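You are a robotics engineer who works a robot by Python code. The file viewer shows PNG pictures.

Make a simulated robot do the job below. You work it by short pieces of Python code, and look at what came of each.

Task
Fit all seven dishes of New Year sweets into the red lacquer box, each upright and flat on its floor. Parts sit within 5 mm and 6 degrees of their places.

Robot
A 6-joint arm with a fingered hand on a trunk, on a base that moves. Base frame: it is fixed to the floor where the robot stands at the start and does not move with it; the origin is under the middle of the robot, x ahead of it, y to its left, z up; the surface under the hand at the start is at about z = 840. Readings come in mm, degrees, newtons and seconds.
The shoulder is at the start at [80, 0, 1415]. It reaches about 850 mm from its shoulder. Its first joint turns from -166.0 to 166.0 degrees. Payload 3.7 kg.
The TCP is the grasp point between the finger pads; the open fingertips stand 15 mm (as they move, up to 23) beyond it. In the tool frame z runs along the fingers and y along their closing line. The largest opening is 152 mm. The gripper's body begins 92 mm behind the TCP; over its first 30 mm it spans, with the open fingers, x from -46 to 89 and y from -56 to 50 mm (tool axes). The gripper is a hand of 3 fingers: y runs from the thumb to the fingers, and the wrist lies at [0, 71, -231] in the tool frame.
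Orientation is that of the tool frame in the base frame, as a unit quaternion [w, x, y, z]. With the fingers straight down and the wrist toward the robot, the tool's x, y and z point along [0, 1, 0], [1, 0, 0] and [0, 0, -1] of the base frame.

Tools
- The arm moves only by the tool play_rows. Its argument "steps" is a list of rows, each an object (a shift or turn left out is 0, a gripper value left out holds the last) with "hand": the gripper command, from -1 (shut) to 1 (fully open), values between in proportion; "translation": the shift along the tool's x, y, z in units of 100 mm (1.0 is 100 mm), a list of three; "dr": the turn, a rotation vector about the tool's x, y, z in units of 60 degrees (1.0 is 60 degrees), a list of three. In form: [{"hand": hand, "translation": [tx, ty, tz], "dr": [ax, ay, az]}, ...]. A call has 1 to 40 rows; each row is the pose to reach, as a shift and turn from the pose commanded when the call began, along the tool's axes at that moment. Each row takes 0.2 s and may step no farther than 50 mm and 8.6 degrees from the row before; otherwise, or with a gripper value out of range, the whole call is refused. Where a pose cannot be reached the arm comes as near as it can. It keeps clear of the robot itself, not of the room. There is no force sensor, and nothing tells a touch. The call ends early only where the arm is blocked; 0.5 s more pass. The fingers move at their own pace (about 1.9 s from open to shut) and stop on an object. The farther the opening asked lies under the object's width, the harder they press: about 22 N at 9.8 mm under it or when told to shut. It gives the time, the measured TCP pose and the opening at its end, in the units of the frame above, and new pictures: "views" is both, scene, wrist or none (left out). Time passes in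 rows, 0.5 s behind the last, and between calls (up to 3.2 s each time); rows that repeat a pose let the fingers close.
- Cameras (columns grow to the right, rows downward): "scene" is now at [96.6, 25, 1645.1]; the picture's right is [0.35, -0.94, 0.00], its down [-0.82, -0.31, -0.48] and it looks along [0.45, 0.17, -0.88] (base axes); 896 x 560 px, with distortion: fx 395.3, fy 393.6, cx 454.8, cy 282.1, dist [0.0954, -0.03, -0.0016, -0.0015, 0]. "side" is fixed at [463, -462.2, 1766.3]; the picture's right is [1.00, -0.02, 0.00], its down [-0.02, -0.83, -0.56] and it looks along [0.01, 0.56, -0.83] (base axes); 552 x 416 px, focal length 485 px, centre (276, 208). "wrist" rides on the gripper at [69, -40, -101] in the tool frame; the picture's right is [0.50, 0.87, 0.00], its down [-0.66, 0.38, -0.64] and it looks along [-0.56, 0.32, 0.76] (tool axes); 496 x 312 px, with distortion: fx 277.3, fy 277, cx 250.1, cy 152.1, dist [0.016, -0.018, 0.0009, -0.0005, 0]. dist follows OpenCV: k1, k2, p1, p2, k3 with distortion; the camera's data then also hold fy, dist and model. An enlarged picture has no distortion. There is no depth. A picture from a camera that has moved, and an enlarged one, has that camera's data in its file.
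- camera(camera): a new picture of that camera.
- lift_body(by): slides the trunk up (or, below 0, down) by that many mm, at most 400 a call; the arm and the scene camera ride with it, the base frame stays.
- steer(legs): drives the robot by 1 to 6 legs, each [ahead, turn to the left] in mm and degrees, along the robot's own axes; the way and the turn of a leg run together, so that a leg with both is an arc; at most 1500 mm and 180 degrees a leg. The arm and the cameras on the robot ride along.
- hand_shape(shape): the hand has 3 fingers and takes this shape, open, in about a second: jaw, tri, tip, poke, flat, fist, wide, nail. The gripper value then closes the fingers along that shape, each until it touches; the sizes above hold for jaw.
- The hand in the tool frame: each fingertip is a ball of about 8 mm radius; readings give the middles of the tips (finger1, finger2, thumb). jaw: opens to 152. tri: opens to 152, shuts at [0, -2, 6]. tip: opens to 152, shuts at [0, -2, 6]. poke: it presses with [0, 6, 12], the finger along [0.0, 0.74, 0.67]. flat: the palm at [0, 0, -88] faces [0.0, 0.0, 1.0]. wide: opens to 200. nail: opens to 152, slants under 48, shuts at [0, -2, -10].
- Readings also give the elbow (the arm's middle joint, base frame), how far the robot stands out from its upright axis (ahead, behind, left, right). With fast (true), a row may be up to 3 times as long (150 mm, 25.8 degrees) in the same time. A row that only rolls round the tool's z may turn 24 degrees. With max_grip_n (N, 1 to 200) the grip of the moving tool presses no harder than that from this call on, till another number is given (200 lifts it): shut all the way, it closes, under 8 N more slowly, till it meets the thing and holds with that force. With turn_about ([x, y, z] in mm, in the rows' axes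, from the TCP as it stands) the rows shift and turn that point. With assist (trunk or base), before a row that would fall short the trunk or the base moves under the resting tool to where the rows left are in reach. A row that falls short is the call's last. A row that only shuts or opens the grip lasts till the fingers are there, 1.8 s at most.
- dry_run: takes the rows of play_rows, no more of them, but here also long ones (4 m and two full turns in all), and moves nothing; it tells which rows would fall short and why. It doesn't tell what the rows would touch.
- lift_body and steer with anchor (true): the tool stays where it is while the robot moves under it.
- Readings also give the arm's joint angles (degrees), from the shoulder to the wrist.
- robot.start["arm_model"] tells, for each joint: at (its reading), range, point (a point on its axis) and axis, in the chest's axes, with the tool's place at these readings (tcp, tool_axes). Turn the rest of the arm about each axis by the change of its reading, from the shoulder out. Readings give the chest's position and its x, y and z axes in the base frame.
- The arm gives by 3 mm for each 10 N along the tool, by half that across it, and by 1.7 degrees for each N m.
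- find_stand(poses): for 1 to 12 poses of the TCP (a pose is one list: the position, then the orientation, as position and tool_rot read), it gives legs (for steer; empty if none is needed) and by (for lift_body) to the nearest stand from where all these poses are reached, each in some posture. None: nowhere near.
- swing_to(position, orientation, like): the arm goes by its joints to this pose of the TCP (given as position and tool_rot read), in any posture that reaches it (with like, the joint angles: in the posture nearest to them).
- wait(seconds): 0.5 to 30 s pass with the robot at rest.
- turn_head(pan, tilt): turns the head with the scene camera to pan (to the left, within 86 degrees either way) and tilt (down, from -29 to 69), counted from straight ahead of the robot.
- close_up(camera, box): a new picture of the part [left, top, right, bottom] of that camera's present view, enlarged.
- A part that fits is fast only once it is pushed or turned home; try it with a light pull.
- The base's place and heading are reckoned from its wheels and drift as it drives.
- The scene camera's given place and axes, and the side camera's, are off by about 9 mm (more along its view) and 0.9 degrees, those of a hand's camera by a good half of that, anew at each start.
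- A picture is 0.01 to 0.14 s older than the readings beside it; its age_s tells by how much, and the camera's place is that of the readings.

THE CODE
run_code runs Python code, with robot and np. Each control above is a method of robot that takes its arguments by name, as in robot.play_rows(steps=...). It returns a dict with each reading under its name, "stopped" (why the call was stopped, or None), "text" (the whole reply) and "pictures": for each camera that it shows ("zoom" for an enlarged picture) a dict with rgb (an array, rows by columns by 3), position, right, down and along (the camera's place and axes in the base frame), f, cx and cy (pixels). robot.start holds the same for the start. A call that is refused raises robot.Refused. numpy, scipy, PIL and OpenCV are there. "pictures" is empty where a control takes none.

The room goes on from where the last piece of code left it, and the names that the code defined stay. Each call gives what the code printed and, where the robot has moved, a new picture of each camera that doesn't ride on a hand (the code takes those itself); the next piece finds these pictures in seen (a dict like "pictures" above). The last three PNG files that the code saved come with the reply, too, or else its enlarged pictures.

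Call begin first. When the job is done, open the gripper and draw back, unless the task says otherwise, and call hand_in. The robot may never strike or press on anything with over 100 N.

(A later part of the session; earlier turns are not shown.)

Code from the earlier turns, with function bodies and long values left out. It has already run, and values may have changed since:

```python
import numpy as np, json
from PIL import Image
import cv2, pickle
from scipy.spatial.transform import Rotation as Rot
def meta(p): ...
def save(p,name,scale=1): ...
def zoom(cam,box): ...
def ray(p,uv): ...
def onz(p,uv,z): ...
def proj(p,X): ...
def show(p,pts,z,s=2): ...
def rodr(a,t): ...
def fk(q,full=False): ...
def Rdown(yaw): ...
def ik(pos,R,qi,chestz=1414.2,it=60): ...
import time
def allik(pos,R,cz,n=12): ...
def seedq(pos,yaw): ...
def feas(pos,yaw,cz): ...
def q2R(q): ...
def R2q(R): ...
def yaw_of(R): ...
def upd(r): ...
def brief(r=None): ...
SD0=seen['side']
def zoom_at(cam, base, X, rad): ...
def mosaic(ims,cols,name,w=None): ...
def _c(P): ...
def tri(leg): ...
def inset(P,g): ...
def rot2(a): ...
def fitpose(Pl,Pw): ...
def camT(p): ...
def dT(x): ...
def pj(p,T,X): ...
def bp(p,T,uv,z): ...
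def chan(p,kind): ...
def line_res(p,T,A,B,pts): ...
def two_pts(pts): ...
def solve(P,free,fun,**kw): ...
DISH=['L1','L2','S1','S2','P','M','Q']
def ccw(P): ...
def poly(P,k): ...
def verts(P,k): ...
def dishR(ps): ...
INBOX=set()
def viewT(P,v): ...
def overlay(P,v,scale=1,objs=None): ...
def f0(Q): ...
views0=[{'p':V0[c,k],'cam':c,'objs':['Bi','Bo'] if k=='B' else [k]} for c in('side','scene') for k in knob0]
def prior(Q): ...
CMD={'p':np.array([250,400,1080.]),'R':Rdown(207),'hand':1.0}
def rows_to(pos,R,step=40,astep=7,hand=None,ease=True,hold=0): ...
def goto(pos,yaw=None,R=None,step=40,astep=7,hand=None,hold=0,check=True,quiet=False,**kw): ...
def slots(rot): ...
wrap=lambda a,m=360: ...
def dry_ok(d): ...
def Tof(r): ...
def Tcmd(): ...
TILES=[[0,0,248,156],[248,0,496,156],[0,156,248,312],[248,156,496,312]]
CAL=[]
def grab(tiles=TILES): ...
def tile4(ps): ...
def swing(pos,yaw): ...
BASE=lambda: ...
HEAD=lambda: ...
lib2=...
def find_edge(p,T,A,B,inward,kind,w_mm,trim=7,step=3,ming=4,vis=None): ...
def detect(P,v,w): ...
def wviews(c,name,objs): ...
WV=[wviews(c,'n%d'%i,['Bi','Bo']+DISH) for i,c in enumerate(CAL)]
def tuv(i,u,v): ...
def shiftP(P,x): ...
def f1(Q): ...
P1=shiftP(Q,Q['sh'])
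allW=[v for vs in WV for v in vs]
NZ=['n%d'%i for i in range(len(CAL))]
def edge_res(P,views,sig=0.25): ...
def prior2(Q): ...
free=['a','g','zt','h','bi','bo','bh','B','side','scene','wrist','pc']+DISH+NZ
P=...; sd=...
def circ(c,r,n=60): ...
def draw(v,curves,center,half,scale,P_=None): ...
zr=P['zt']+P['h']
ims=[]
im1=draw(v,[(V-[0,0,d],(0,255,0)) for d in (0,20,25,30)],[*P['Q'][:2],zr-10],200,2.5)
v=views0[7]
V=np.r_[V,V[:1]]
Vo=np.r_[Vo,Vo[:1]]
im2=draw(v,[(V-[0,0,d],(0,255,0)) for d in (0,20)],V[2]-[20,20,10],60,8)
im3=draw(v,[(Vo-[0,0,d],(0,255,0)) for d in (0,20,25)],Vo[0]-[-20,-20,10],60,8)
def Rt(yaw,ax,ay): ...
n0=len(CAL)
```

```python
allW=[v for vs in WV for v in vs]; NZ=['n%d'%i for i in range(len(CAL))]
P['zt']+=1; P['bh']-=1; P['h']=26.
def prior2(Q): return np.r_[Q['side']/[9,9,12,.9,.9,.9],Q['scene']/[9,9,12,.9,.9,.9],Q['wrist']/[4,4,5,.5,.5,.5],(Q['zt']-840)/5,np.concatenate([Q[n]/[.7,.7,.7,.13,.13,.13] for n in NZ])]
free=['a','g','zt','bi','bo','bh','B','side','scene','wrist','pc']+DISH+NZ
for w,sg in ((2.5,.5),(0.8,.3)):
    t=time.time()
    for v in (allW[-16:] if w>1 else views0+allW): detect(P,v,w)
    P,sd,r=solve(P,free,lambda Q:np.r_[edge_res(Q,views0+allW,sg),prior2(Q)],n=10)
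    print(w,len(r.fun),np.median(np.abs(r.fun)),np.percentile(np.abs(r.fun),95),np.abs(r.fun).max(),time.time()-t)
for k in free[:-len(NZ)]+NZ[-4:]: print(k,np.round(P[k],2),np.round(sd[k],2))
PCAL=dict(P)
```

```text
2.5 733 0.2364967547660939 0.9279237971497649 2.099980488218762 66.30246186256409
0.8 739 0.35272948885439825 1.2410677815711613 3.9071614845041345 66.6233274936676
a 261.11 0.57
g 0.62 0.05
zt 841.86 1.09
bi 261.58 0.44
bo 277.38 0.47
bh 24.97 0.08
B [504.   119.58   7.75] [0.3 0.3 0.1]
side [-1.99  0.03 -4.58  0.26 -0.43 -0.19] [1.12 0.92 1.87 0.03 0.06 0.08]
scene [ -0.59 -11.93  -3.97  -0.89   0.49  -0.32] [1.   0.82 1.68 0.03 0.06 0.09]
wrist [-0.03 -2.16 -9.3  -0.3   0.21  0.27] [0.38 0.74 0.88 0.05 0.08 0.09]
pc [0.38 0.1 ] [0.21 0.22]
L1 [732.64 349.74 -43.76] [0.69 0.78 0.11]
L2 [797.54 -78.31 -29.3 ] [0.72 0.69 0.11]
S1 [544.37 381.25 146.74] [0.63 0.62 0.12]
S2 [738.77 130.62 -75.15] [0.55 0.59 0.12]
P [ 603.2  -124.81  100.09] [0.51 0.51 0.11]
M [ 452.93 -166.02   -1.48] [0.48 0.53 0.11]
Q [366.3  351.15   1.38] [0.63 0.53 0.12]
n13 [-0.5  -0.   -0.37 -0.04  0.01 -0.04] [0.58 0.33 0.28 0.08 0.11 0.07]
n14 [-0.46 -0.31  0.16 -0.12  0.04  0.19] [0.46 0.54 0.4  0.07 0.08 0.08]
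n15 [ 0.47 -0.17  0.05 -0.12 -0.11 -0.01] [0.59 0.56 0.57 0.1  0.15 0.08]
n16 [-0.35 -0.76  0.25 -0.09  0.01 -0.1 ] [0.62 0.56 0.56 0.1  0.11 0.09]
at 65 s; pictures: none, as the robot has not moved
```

```python
lib3=r'''
P['bf']=5.5
HELD={'k':None}
def prisms(P):
    out={}
    for k in DISH:
        V=verts(P,k); zt=V[:,2].mean(); out[k]=(V[:,:2],zt-P['h'],zt)
    Vi=verts(P,'Bi'); Vo=verts(P,'Bo')
    for i in range(4):
        j=(i+1)%4; out['B%d'%i]=(np.array([Vo[i,:2],Vo[j,:2],Vi[j,:2],Vi[i,:2]]),P['zt'],P['zt']+P['bh'])
    return out
def visfun(PR,C,k):
    def f(X):
        ok=np.ones(len(X),bool); D=C-X
        for name,(V,z0,z1) in PR.items():
            if name==k or (k[0]=='B' and name[0]=='B'): continue
            if z1<X[:,2].min()+0.8: continue
            t0=np.maximum(0,(z0-X[:,2])/D[:,2]); t1=(z1-X[:,2])/D[:,2]
            d=np.roll(V,-1,0)-V; d/=np.linalg.norm(d,axis=1)[:,None]; N=np.c_[-d[:,1],d[:,0]]
            for nn,vv in zip(N,V):
                a=(X[:,:2]-vv)@nn+1.0; b=D[:,:2]@nn; b=np.where(np.abs(b)<1e-9,1e-9,b); t=-a/b
                t0=np.where(b>0,np.maximum(t0,t),t0); t1=np.where(b<0,np.minimum(t1,t),t1)
            ok&=~(t0<t1)
        return ok
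    return f
def detect(P,v,w,wk=None):
    T=viewT(P,v); v['obs']=[]; PR=prisms(P)
    for k in v['objs']:
        V=verts(P,k); n=len(V); vis=visfun(PR,T[:3,3],k)
        for i in range(n):
            A,B=V[i],V[(i+1)%n]; d=(B-A)/np.linalg.norm(B-A); inw=np.array([-d[1],d[0],0])
            kind='w'
            if k=='Bi':
                inw=-inw; kind='r'
            if k=='Bo': kind='r' if (T[:3,3]-A)@inw<-20 else 'rg'
            pts=find_edge(v['p'],T,A,B,inw,kind,(wk or {}).get(k,w),trim=12 if k[0]=='B' else 9,step=2.5,vis=vis)
            if len(pts)>=6: v['obs'].append((k,i,two_pts(pts),pts))
# the world is the side camera's frame; DR takes the robot's base frame to it
DR={'T':np.eye(4)}
def w2b(T): return np.linalg.inv(DR['T'])@T
def side_view(X,rad,objs):
    X=np.array(X,float); T=viewT(P,{'p':SD0,'cam':'side'})
    pts=pj(SD0,T,np.array([X+[dx,dy,0] for dx in(-rad,rad) for dy in(-rad,rad)])); lo=pts.min(0);hi=pts.max(0)
    p=zoom('side',[int(max(0,lo[0])),int(max(0,lo[1])),int(min(552,hi[0])),int(min(416,hi[1]))])
    return {'p':p,'cam':'side','objs':objs}
def toolT(P,Tr):
    x=P['nz']; T=Tr.copy(); T[:3,:3]=dT(x)[:3,:3]@Tr[:3,:3]; T[:3,3]+=x[:3]; return T
def pose6(T):
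    R=T[:3,:3]; z=R[:,2]; ax=np.cross([0,0,1],z); s=np.linalg.norm(ax); rv=ax*(np.arcsin(s)/s if s>1e-12 else 1)
    Rz=Rot.from_rotvec(rv).as_matrix().T@R
    return np.array([T[0,3],T[1,3],np.degrees(np.arctan2(Rz[1,0],Rz[0,0])),T[2,3],*np.degrees(rv[:2])])
def T6(ps):
    T=np.eye(4); T[:3,:3]=dishR(ps); T[:3,3]=[ps[0],ps[1],ps[3]]; return T
def flat6(k):
    ps=P[k]
    return ps if len(ps)==6 else np.r_[ps,P['zt']+P['h']+(P['bf'] if k in INBOX else 0),0,0]
LAST={}
def look(free=(),side=None,ws=(2.4,1.2,.8),pri=1.0,nzs=1.0,name='a.png',tiles=TILES,verbose=True):
    """wrist tiles (+ side close-ups); fits the tool's true pose, the held dish and the listed dishes"""
    global P
    c=grab(tiles); Tr=DR['T']@Tof(c['r']); k=HELD['k']
    vs=[]
    for p in c['ps']:
        p['_T']=DR['T']@camT(p); vs.append({'p':p,'cam':'wrist','objs':['Bi','Bo']+DISH,'nz':'nz','c':Tr[:3,3]})
    sv=[side_view(X,rad,['Bi','Bo']+DISH) for X,rad in (side or [])]
    P['nz']=np.zeros(6); P0={f:P[f].copy() for f in free}
    if k: P[k]=pose6(Tr@HELD['T'])
    def pr(Q):
        o=[Q['nz']/np.array([.7,.7,.7,.13,.13,.13])/nzs]
        if k:
            D=np.linalg.inv(toolT(Q,Tr)@HELD['T'])@T6(Q[k]); o.append(np.r_[D[:3,3],np.degrees(Rot.from_matrix(D[:3,:3]).as_rotvec())]/pri)
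        for f in free: o.append((Q[f]-P0[f])/2)
        return np.concatenate(o)
    fr=['nz']+list(free)+([k] if k else [])
    for w in ws:
        for v in vs+sv: detect(P,v,w)
        P,sd,r=solve(P,fr,lambda Q:np.r_[edge_res(Q,vs+sv,.3 if w<2 else .6),pr(Q)],n=15)
    Tt=toolT(P,Tr); LAST.update(vs=vs,sv=sv,Tt=Tt,Tr=Tr,sd=sd,r=r)
    if verbose:
        e=np.abs(edge_res(P,vs+sv,1)); cnt={}
        for v in vs+sv:
            for o in v['obs']: cnt.setdefault(v['cam'][0]+':'+o[0],set()).add(o[1])
        print(' edges',{a:''.join(map(str,sorted(b))) for a,b in cnt.items()},'px med/max %.2f %.2f'%(np.median(e),e.max()))
        print(' tool',Tt[:3,3],'yaw %.2f'%yaw_of(Tt[:3,:3]),'true-read',P['nz'],'sd',sd['nz'])
        for f in fr[1:]: print(' ',f,P[f],'sd',sd[f])
    if k:
        HELD['T']=np.linalg.inv(Tt)@T6(P[k])
        if verbose: print('  in hand',HELD['T'][:3,3],'normal',HELD['T'][:3,2].round(4).tolist(),'yaw %.2f'%wrap(P[k][2]-yaw_of(Tt[:3,:3])))
    if name:
        a=tile4([overlay(P,v) for v in vs]) if len(vs)==4 else np.hstack([overlay(P,v) for v in vs])
        ims=[a]
        for v in sv[:2]:
            b=overlay(P,v,1.5); ims.append(cv2.resize(b,(int(b.shape[1]*a.shape[0]/b.shape[0]),a.shape[0])))
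        Image.fromarray(np.hstack(ims)).save(name)
    return Tt
def wgoto(pos,yaw,**kw):
    T=np.eye(4); T[:3,:3]=Rdown(yaw); T[:3,3]=pos; T=w2b(T); return goto(T[:3,3],R=T[:3,:3],**kw)
def nudge(d,dyaw=0,**kw):
    d=DR['T'][:3,:3].T@np.array(d,float)
    return goto(CMD['p']+d,R=Rot.from_euler('z',dyaw,degrees=True).as_matrix()@CMD['R'],**kw)
def grip(h,n=1,**kw):
    r=upd(robot.play_rows(steps=[{'hand':float(h)}]*n,**kw)); CMD['hand']=h; print('grip',h,'w',r['gripper_width'],r['fingertips'],r['position'],r['stopped']); return r
'''
exec(lib3)
# places, in box coordinates; all but the square are packed a little outward
from scipy.optimize import linprog
SL=slots(0); ASG={'L1':'La','L2':'Lb','M':'M','S1':'Sa','S2':'Sb','Q':'Q','P':'P'}
NOM={k:np.r_[SL[s][:2]*P['a'],SL[s][2]] for k,s in ASG.items()}
def bpoly(k,ps): return poly(P,k)@rot2(ps[2]).T+ps[:2]
def normals(V):
    d=np.roll(V,-1,0)-V; d/=np.linalg.norm(d,axis=1)[:,None]; return np.c_[d[:,1],-d[:,0]]
PAIRS=[];WALLS=[]
for i,a in enumerate(DISH):
    Va=bpoly(a,NOM[a])
    for e,n in enumerate(normals(Va)):
        if np.abs(n).max()>.999 and P['bi']/2-Va[e]@n<2: WALLS.append((a,e,n,P['bi']/2-Va[e]@n))
        for b in DISH[i+1:]:
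            Vb=bpoly(b,NOM[b])
            for f,m in enumerate(normals(Vb)):
                t=np.array([-n[1],n[0]])
                sa=sorted([Va[e]@t,Va[(e+1)%len(Va)]@t]); sb=sorted([Vb[f]@t,Vb[(f+1)%len(Vb)]@t])
                if n@m<-.999 and 0<(Vb[f]-Va[e])@n<2 and min(sa[1],sb[1])-max(sa[0],sb[0])>20: PAIRS.append((a,e,b,f,n,(Vb[f]-Va[e])@n))
print([(a,b,round(g,2)) for a,e,b,f,n,g in PAIRS],[(a,round(g,2)) for a,e,n,g in WALLS])
ix={k:2*i for i,k in enumerate(DISH)};A=[];b_=[]
for a,e,b,f,n,g in PAIRS:
    row=np.zeros(15); row[ix[a]:ix[a]+2]=n; row[ix[b]:ix[b]+2]=-n
    if 'Q' in(a,b): row[14]=1; A.append(row); b_.append(g)
    else: A.append(row); b_.append(g-.8)
for a,e,n,g in WALLS:
    row=np.zeros(15); row[ix[a]:ix[a]+2]=n; A.append(row); b_.append(g-.4)
res=linprog(-np.eye(15)[14],A,b_,bounds=[(-1.3,1.3)]*14+[(0,5)]); print(res.x)
TGT={k:NOM[k]+np.r_[res.x[ix[k]:ix[k]+2],0] for k in DISH}
def b2w(ps): return np.r_[rot2(P['B'][2])@ps[:2]+P['B'][:2],ps[2]+P['B'][2]]
def w2box(ps): return np.r_[rot2(-P['B'][2])@(ps[:2]-P['B'][:2]),ps[2]-P['B'][2]]
for k in DISH: print(k,NOM[k],TGT[k]-NOM[k],b2w(TGT[k]))
goto([453,-100,980],-125)
grip(-0.5)
wgoto([*P['M'][:2],935],-135)
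look(side=[([*P['M'][:2],880],90)]);
```

```text
[('L1', 'S2', np.float64(1.25)), ('L1', 'P', np.float64(1.25)), ('L1', 'L2', np.float64(1.25)), ('L2', 'S1', np.float64(1.25)), ('L2', 'Q', np.float64(1.25)), ('S1', 'Q', np.float64(1.25)), ('S2', 'Q', np.float64(1.25)), ('S2', 'P', np.float64(1.25)), ('P', 'M', np.float64(1.25)), ('M', 'Q', np.float64(1.25))] [('L1', np.float64(0.86)), ('L2', np.float64(0.86)), ('S1', np.float64(0.86)), ('P', np.float64(0.86)), ('M', np.float64(0.86)), ('M', np.float64(0.86))]
[ 0.46 -1.3   1.3   0.46 -0.46  1.3   0.01 -0.91 -1.09 -0.46 -0.46 -0.46 -0.    0.42  2.2 ]
L1 [ 87.04  -0.   -45.  ] [ 0.46 -1.3   0.  ] [590.88 130.09 -37.25]
L2 [-0.   87.04 45.  ] [1.3  0.46 0.  ] [493.5  206.46  52.75]
S1 [-108.8    65.28  135.  ] [-0.46  1.3   0.  ] [386.77 170.82 142.75]
S2 [  -0.    -43.52 -135.  ] [ 0.01 -0.91  0.  ] [ 510.01   75.56 -127.25]
P [ 32.64 -97.92   0.  ] [-1.09 -0.46  0.  ] [548.52  26.36   7.75]
M [-87.04 -87.04   0.  ] [-0.46 -0.46  0.  ] [429.1   21.09   7.75]
Q [ -65.28    0.   -135.  ] [0.   0.42 0.  ] [ 439.27  111.2  -127.25]
t 66.8 at [453, -100, 980] yaw -125.0 err [2.8, -0.8, -0.7] [0.0, 0.0, 0.2] w 151.8 cz 1475.7 q [26, 13, 0, 97, 40, -100, 110]
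grip -0.5 w 39.1 [[22.0, 11.5, 5.4], [-20.4, 11.4, 5.8], [0.1, -29.0, 6.0]] [455.9, -101.0, 979.1] None
t 70.4 at [452.9, -166.0, 935.0] yaw -135.0 err [0.4, 0.3, -1.6] [-0.02, 0.26, 0.08] w 37.8 cz 1476.0 q [34, 16, 0, 84, 39, -90, 105]
 edges {'w:Bi': '03', 'w:Bo': '03', 'w:M': '2'} px med/max 0.19 1.02
 tool [ 453.43 -167.57  932.4 ] yaw -134.52 true-read [ 0.13 -1.87 -1.    0.04  0.06  0.4 ] sd [0.6  0.9  0.87 0.13 0.14 0.12]
at 70 s; pictures: scene, side, a.png
```

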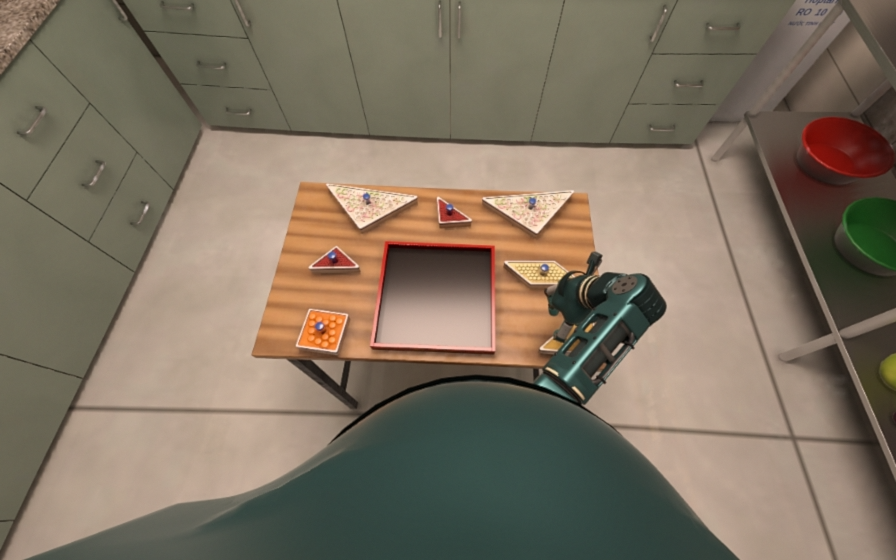

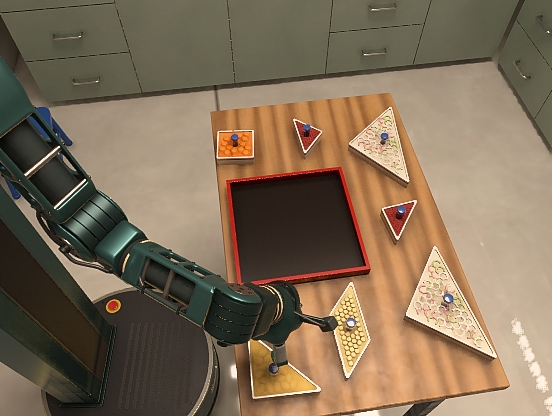

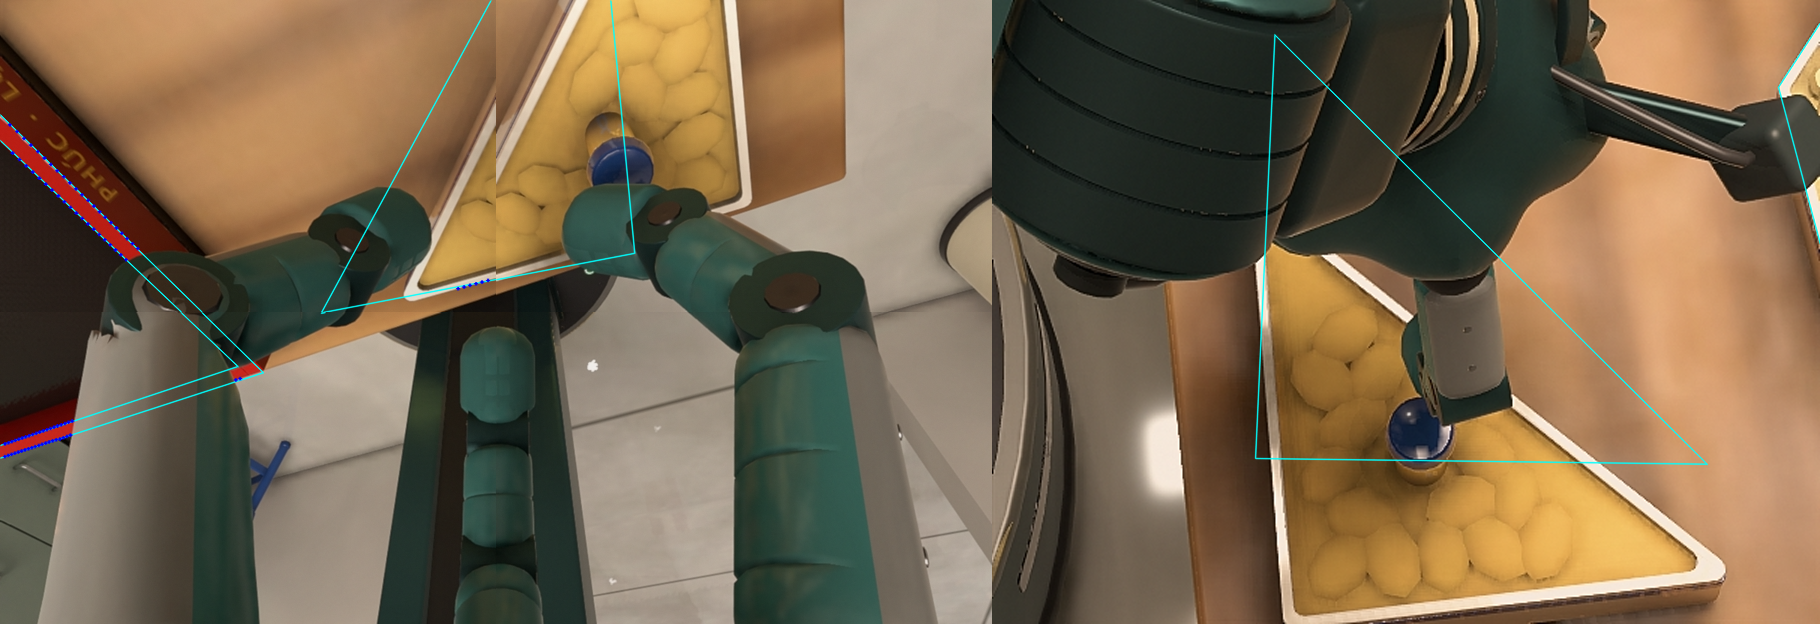

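```python
sv=LAST['sv'][0]; T=viewT(P,sv)
X=bp(sv['p'],T,np.array([(1287-992,625),(1738-992,577)])/1.5,P['zt']+P['h'])[:,:2]; print(X)
d=X[1]-X[0]; a=np.degrees(np.arctan2(d[1],d[0])); old=P['M'].copy()
P['M']=np.r_[X[0]-rot2(a)@poly(P,'M')[0],a]; print(P['M'])
look(free=['M'],side=[([*P['M'][:2],870],100)]);
print('moved by',P['M']-old)
def survey(keys,cams=('side',),name='b.png',ws=(2.4,1.0),apply=True):
    global P
    vs=[side_view([*P[k][:2],P['zt']+P['h']],{'L':125,'M':95,'S':70,'Q':70,'P':105,'B':150}[k[0]],['Bi','Bo'] if k=='B' else [k]) for k in keys]
    P0={k:P[k].copy() for k in keys}; Q=dict(P)
    for w in ws:
        for v in vs: detect(Q,v,w)
        Q,sd,r=solve(Q,list(keys),lambda Q:np.r_[edge_res(Q,vs,.3),np.concatenate([(Q[k]-P0[k])/3 for k in keys])])
    for k,v in zip(keys,vs): print(k,Q[k],'change',Q[k]-P0[k],'sd',sd[k],'edges',len(v['obs']),'res %.2f'%(np.abs(edge_res(Q,[v],1)).max() if v['obs'] else -1))
    if name: mosaic([overlay(Q,v) for v in vs],min(3,len(vs)),name)
    if apply: P=Q
survey(['B','L1','L2','S1','S2','Q','P'],apply=False)
```

```text
[[ 418.77 -253.45]
 [ 544.2  -242.32]]
[ 457.7  -206.93    5.07]
 edges {'w:Bi': '03', 'w:Bo': '03', 'w:M': '2', 's:P': '0', 's:M': '012'} px med/max 0.15 0.88
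 tool [ 452.69 -167.6   933.09] yaw -134.74 true-read [-0.61 -1.9  -0.31 -0.01  0.06  0.18] sd [0.59 0.73 0.67 0.12 0.14 0.1 ]
  M [ 456.41 -207.96    5.61] sd [0.11 0.13 0.12]
moved by [  3.48 -41.94   7.09]
B [503.98 119.52   7.72] change [-0.03 -0.06 -0.02] sd [0.09 0.1  0.06] edges 8 res 0.17
L1 [732.6  349.69 -43.76] change [-0.04 -0.04  0.01] sd [0.09 0.14 0.07] edges 3 res 0.04
L2 [797.54 -78.31 -29.28] change [0.   0.   0.01] sd [0.1  0.14 0.08] edges 3 res 0.14
S1 [544.43 381.14 146.74] change [ 0.06 -0.11 -0.  ] sd [0.04 0.07 0.08] edges 3 res 0.06
S2 [738.83 130.67 -75.13] change [0.06 0.06 0.02] sd [0.08 0.11 0.14] edges 3 res 0.34
Q [366.3  351.03   1.33] change [ 0.01 -0.12 -0.05] sd [0.08 0.08 0.15] edges 4 res 0.48
P [ 603.16 -124.82  100.09] change [-0.03 -0.01 -0.  ] sd [0.06 0.13 0.06] edges 4 res 0.10
at 70 s; pictures: a.png, b.png
```

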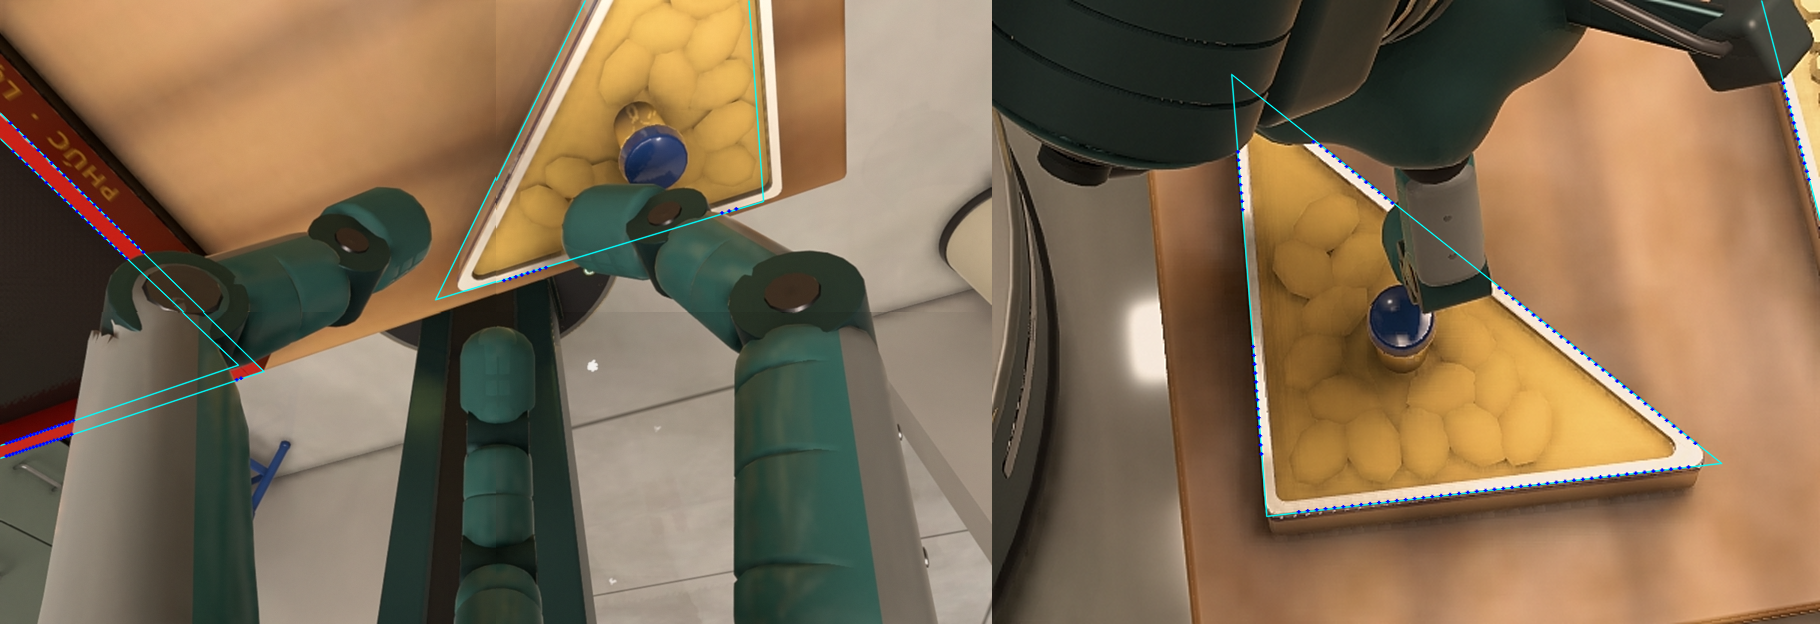

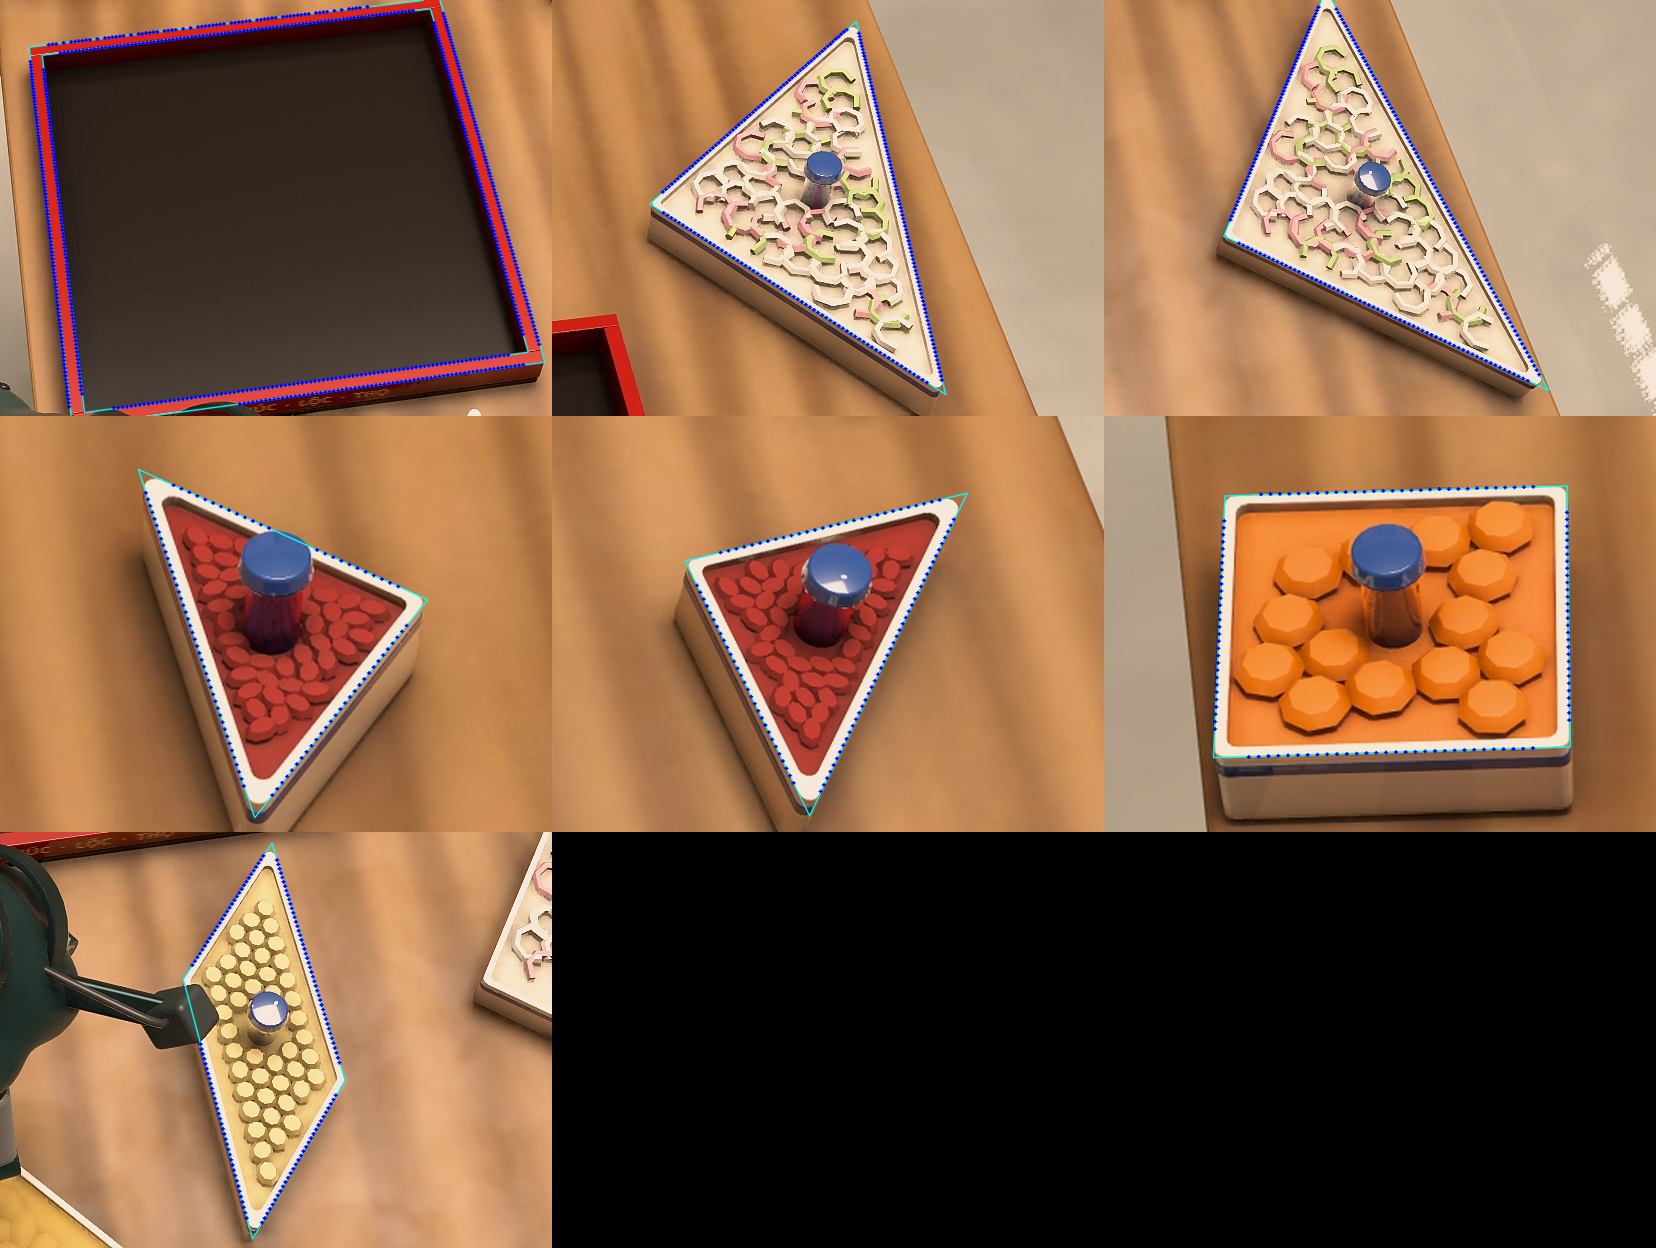

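```python
r=upd(robot.wait(seconds=2)); brief()
survey(['M'],ws=(3,2.4,1.0))
look(free=['M'],side=[([*P['M'][:2],870],100)]);
```

```text
t 72.4 pos [453.3, -165.6, 933.5] yaw -134.92 z-axis [-0.0041, -0.0048, -1.0] w 37.8 q [33.4, 15.5, 0.0, 84.2, 38.8, -90.1, 104.9] chest [0.9, -0.0, 1476.0] stopped None
M [ 456.13 -207.99    6.72] change [-0.28 -0.03  1.11] sd [0.36 2.98 0.23] edges 1 res 0.01
 edges {'w:Bi': '03', 'w:Bo': '03', 'w:M': '2', 's:P': '0', 's:M': '2'} px med/max 0.11 0.21
 tool [ 452.42 -166.97  933.29] yaw -134.78 true-read [-0.88 -1.37 -0.21 -0.02  0.05  0.14] sd [0.6  0.71 0.65 0.12 0.13 0.09]
  M [ 456.13 -207.99    6.91] sd [0.26 1.99 0.2 ]
at 72 s; pictures: scene, side, b.png, a.png
```

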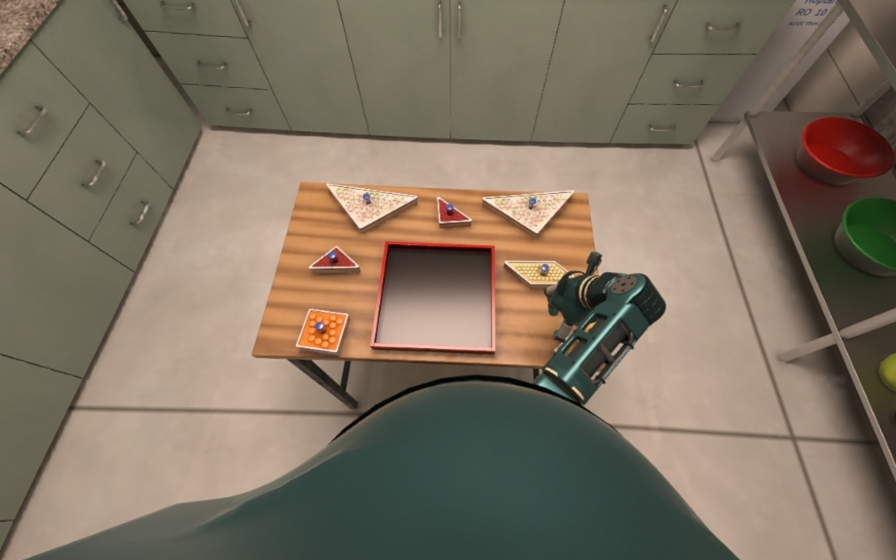

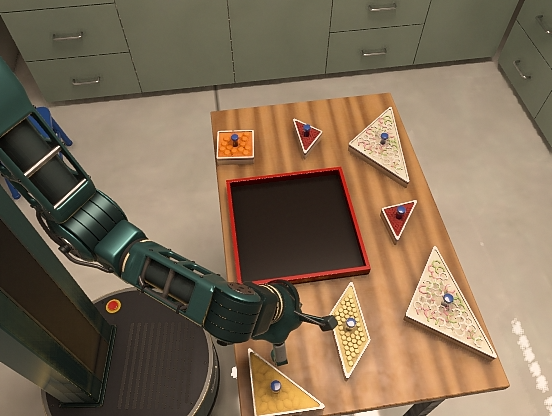

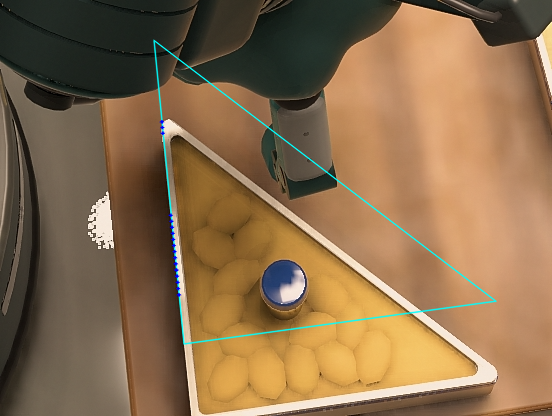

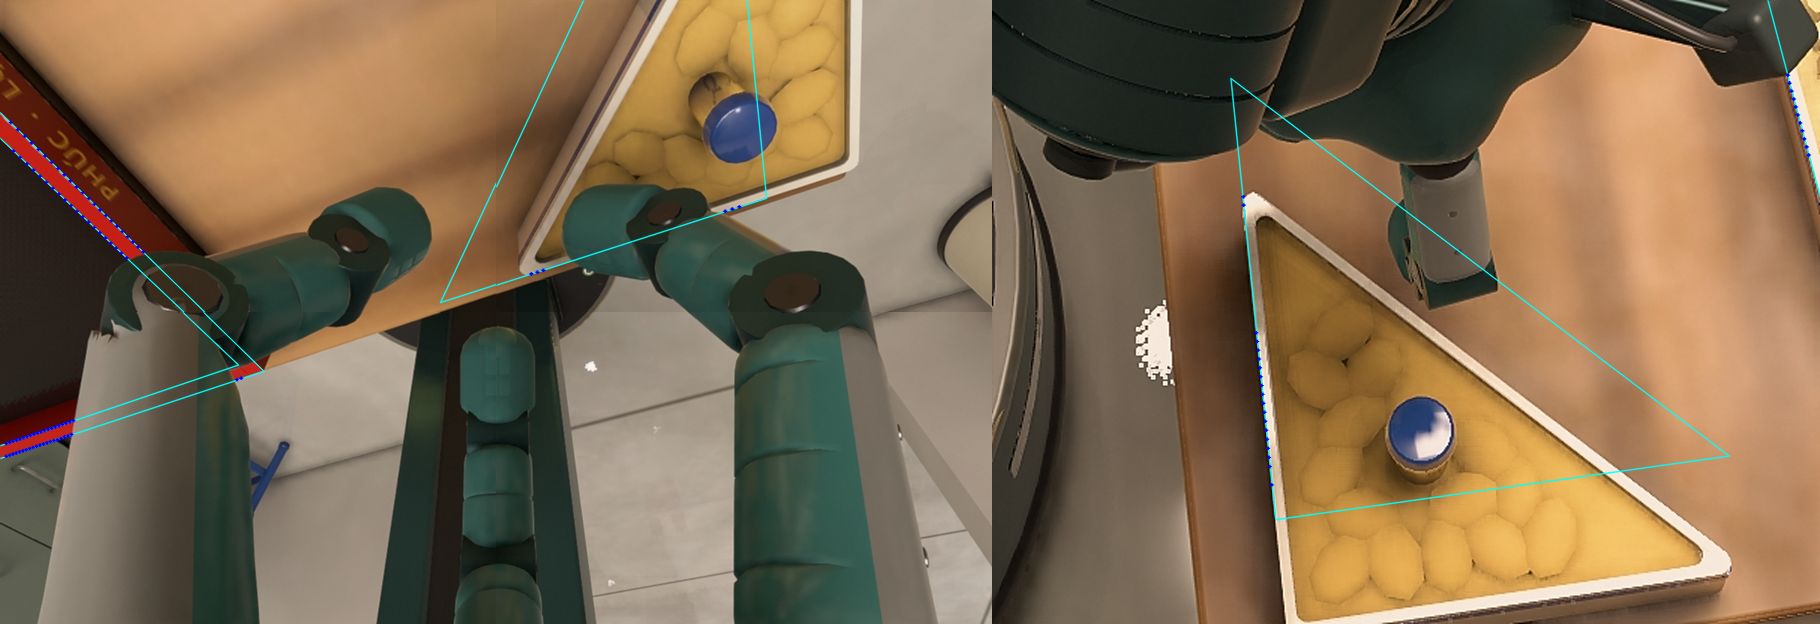

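```python
sv=LAST['sv'][0]; T=viewT(P,sv)
X=bp(sv['p'],T,np.array([(1243-992,177),(1749-992,567)])/1.5,P['zt']+P['h'])[:,:2]; print(X)
P['M']=fitpose(poly(P,'M'),ccw([X[0],X[1],(X[0]+X[1])/2+rot2(-90)@(X[1]-X[0])/2]))[1]; print(P['M'])
survey(['M'],ws=(3,2.4,1.0))
r=upd(robot.wait(seconds=.5))
survey(['M'],ws=(3,2.4,1.0))
look(free=['M'],side=[([*P['M'][:2],870],100)]);
```

```text
[[ 407.75 -158.77]
 [ 549.83 -270.15]]
[ 460.31 -238.05    6.91]
M [ 459.81 -238.76    6.96] change [-0.5  -0.71  0.06] sd [0.09 0.12 0.13] edges 3 res 0.73
M [ 459.8  -238.76    6.96] change [-0. -0.  0.] sd [0.09 0.12 0.13] edges 3 res 0.72
 edges {'w:Bi': '03', 'w:Bo': '03', 'w:M': '012', 's:M': '012'} px med/max 0.07 0.48
 tool [ 452.62 -167.19  933.75] yaw -134.80 true-read [-0.68 -1.59  0.25 -0.03  0.05  0.13] sd [0.24 0.21 0.1  0.08 0.12 0.06]
  M [ 459.8  -238.8     7.04] sd [0.09 0.09 0.08]
at 73 s; pictures: scene, side, b.png, a.png
```

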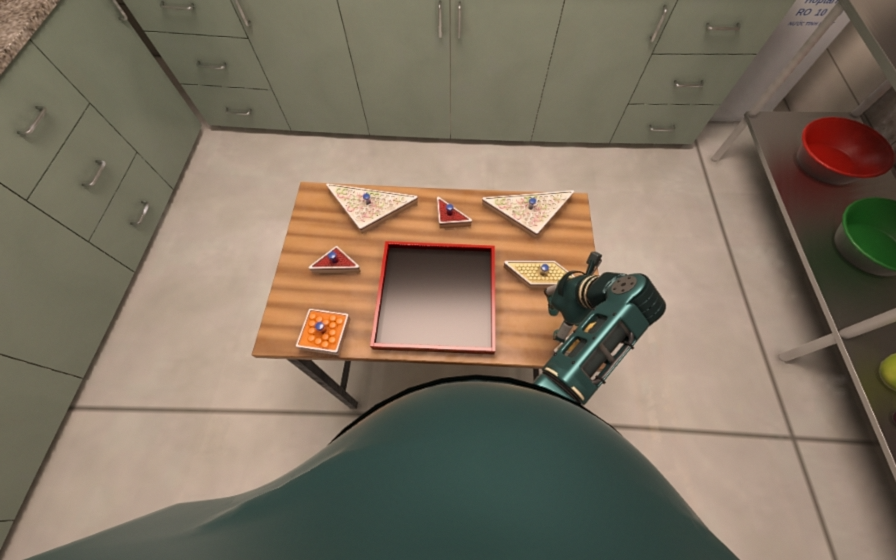

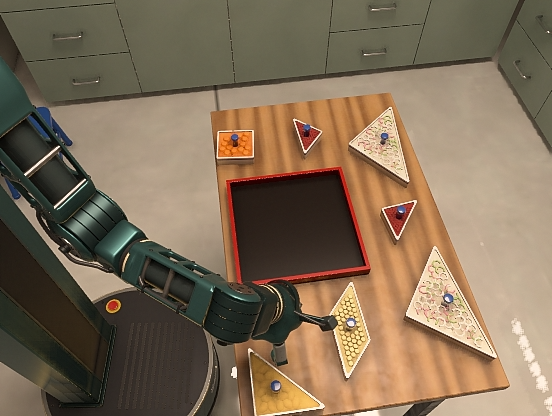

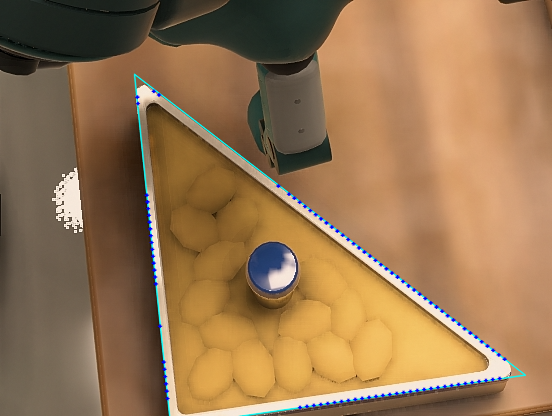

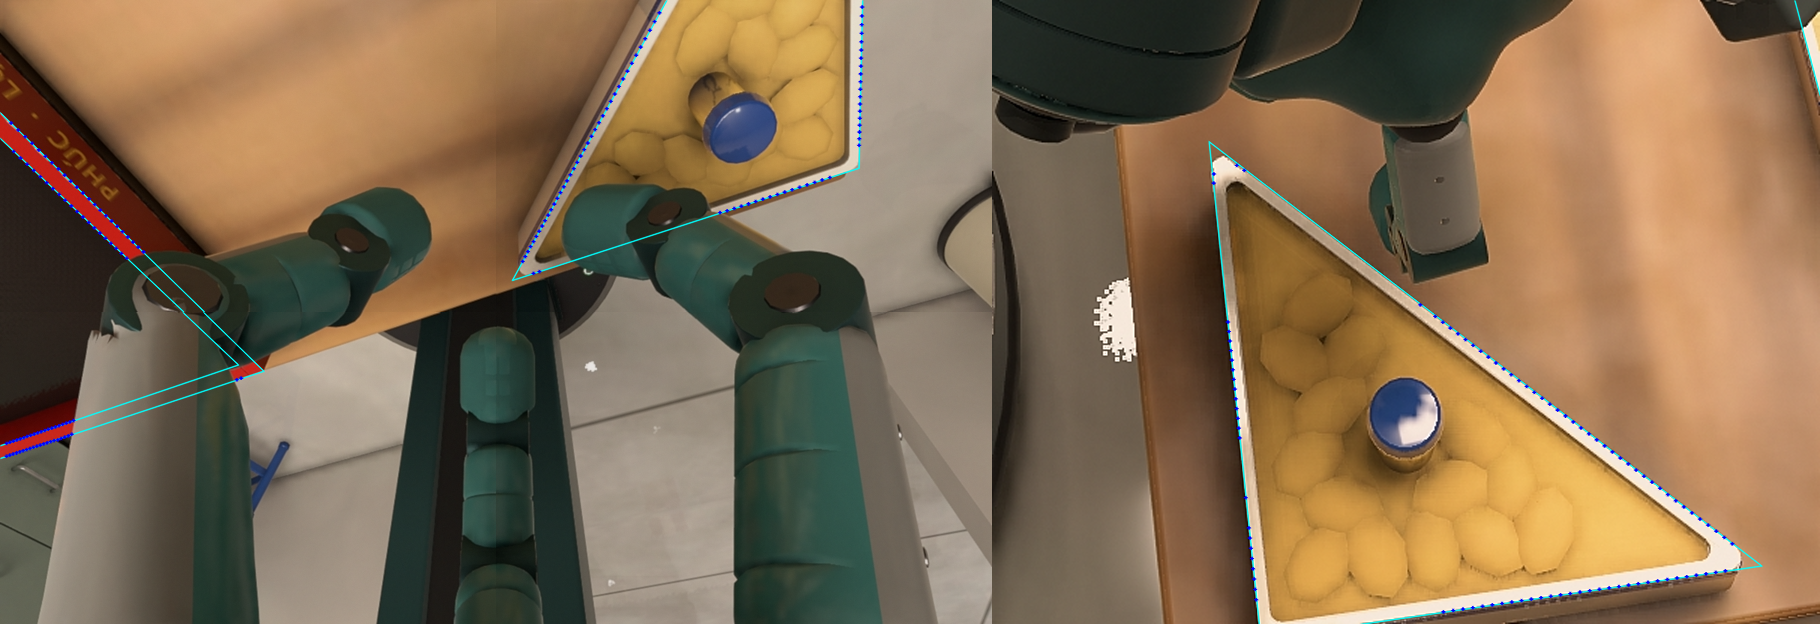

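```python
exec(lib2.split('def detect')[0].replace('ci.min()<125','ci.min()<100'))
wgoto([*P['M'][:2],925],-135,step=20,hold=3)
Tt=look(free=['M'],side=[([*P['M'][:2],870],100)])
print('knob - tool',P['M'][:2]-Tt[:2,3])
```

```text
t 75.0 at [459.8, -238.8, 925.0] yaw -135.0 err [0.5, 0.2, -0.2] [-0.27, 0.24, 0.08] w 37.8 cz 1476.0 q [41, 25, 0, 67, 40, -89, 94]
 edges {'w:M': '012', 'w:Bi': '03', 'w:Bo': '03', 's:M': '01'} px med/max 0.08 0.32
 tool [ 460.91 -239.61  924.57] yaw -134.92 true-read [ 0.61 -1.01 -0.23  0.04 -0.03  0.  ] sd [0.22 0.12 0.24 0.06 0.13 0.04]
  M [ 459.63 -238.75    7.03] sd [0.14 0.12 0.1 ]
knob - tool [-1.28  0.86]
at 75 s; pictures: scene, side, a.png
```

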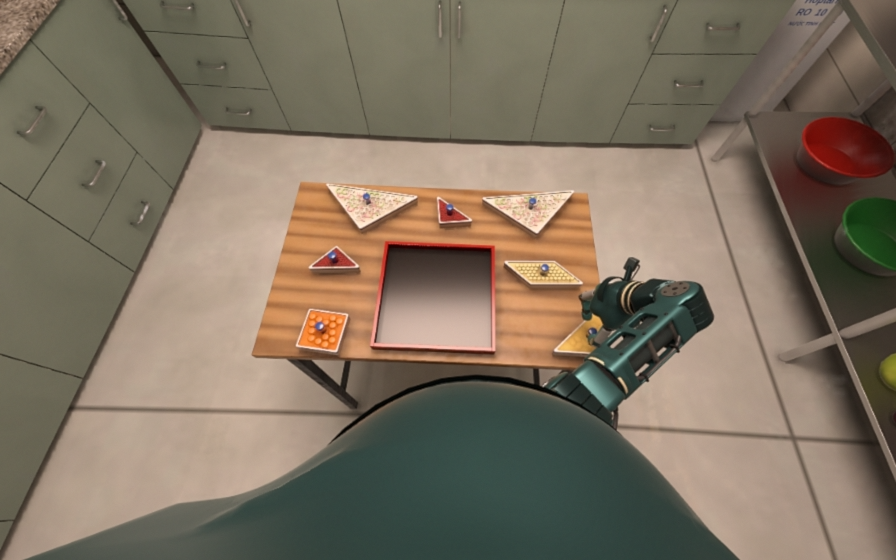

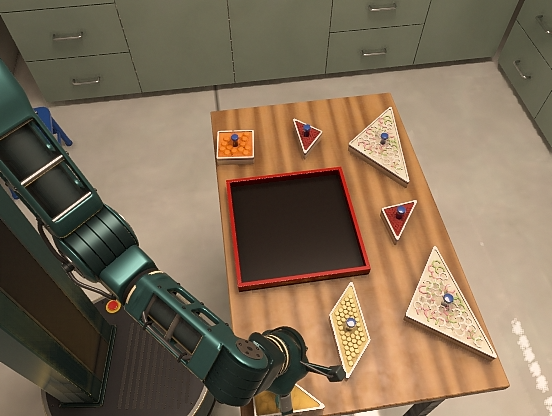

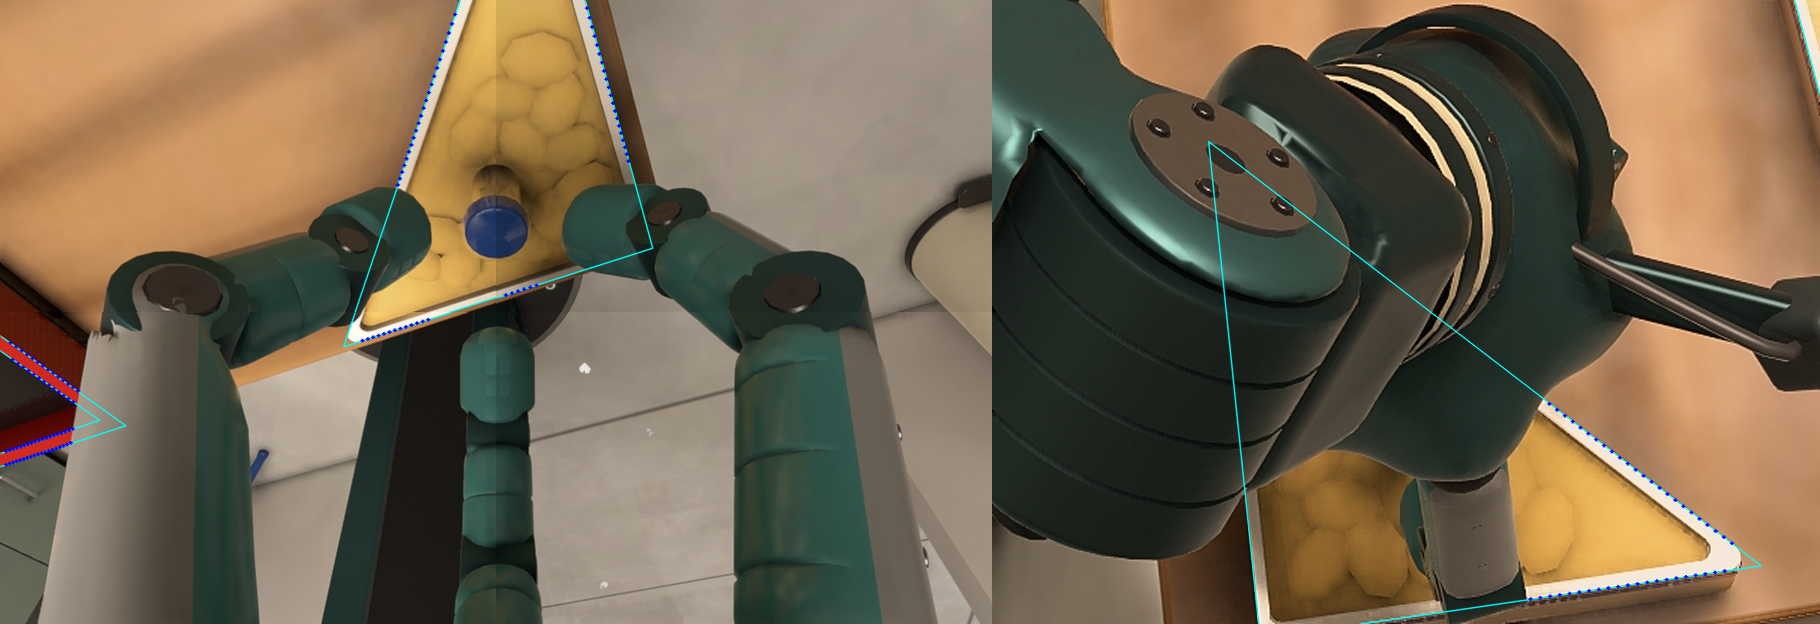

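```python
def align(k,z,step=10):
    Tt=LAST['Tt']; d=np.r_[P[k][:2],z]-Tt[:3,3]+Tt[:3,1]*1.0; nudge(d,step=step,hold=2)
ZG=P['zt']+P['h']+19
align('M',ZG)
Tt=look(free=['M'])
print('knob - tool',P['M'][:2]-Tt[:2,3])
save(zoom('wrist',[160,70,340,230]),'b.png',2)
```

```text
t 77.0 at [457.8, -238.7, 887.3] yaw -135.0 err [-0.6, 0.1, 0.3] [-0.17, 0.19, 0.08] w 37.8 cz 1475.2 q [41, 26, 0, 57, 40, -82, 88]
 edges {'w:M': '012', 'w:Bo': '03'} px med/max 0.04 0.10
 tool [ 457.65 -238.41  887.27] yaw -134.99 true-read [ 0.45  0.19 -0.33  0.   -0.02 -0.07] sd [0.59 0.53 0.18 0.09 0.13 0.13]
  M [ 459.48 -238.21    7.06] sd [0.58 0.51 0.13]
knob - tool [1.83 0.2 ]
at 77 s; pictures: scene, side, a.png, b.png
```

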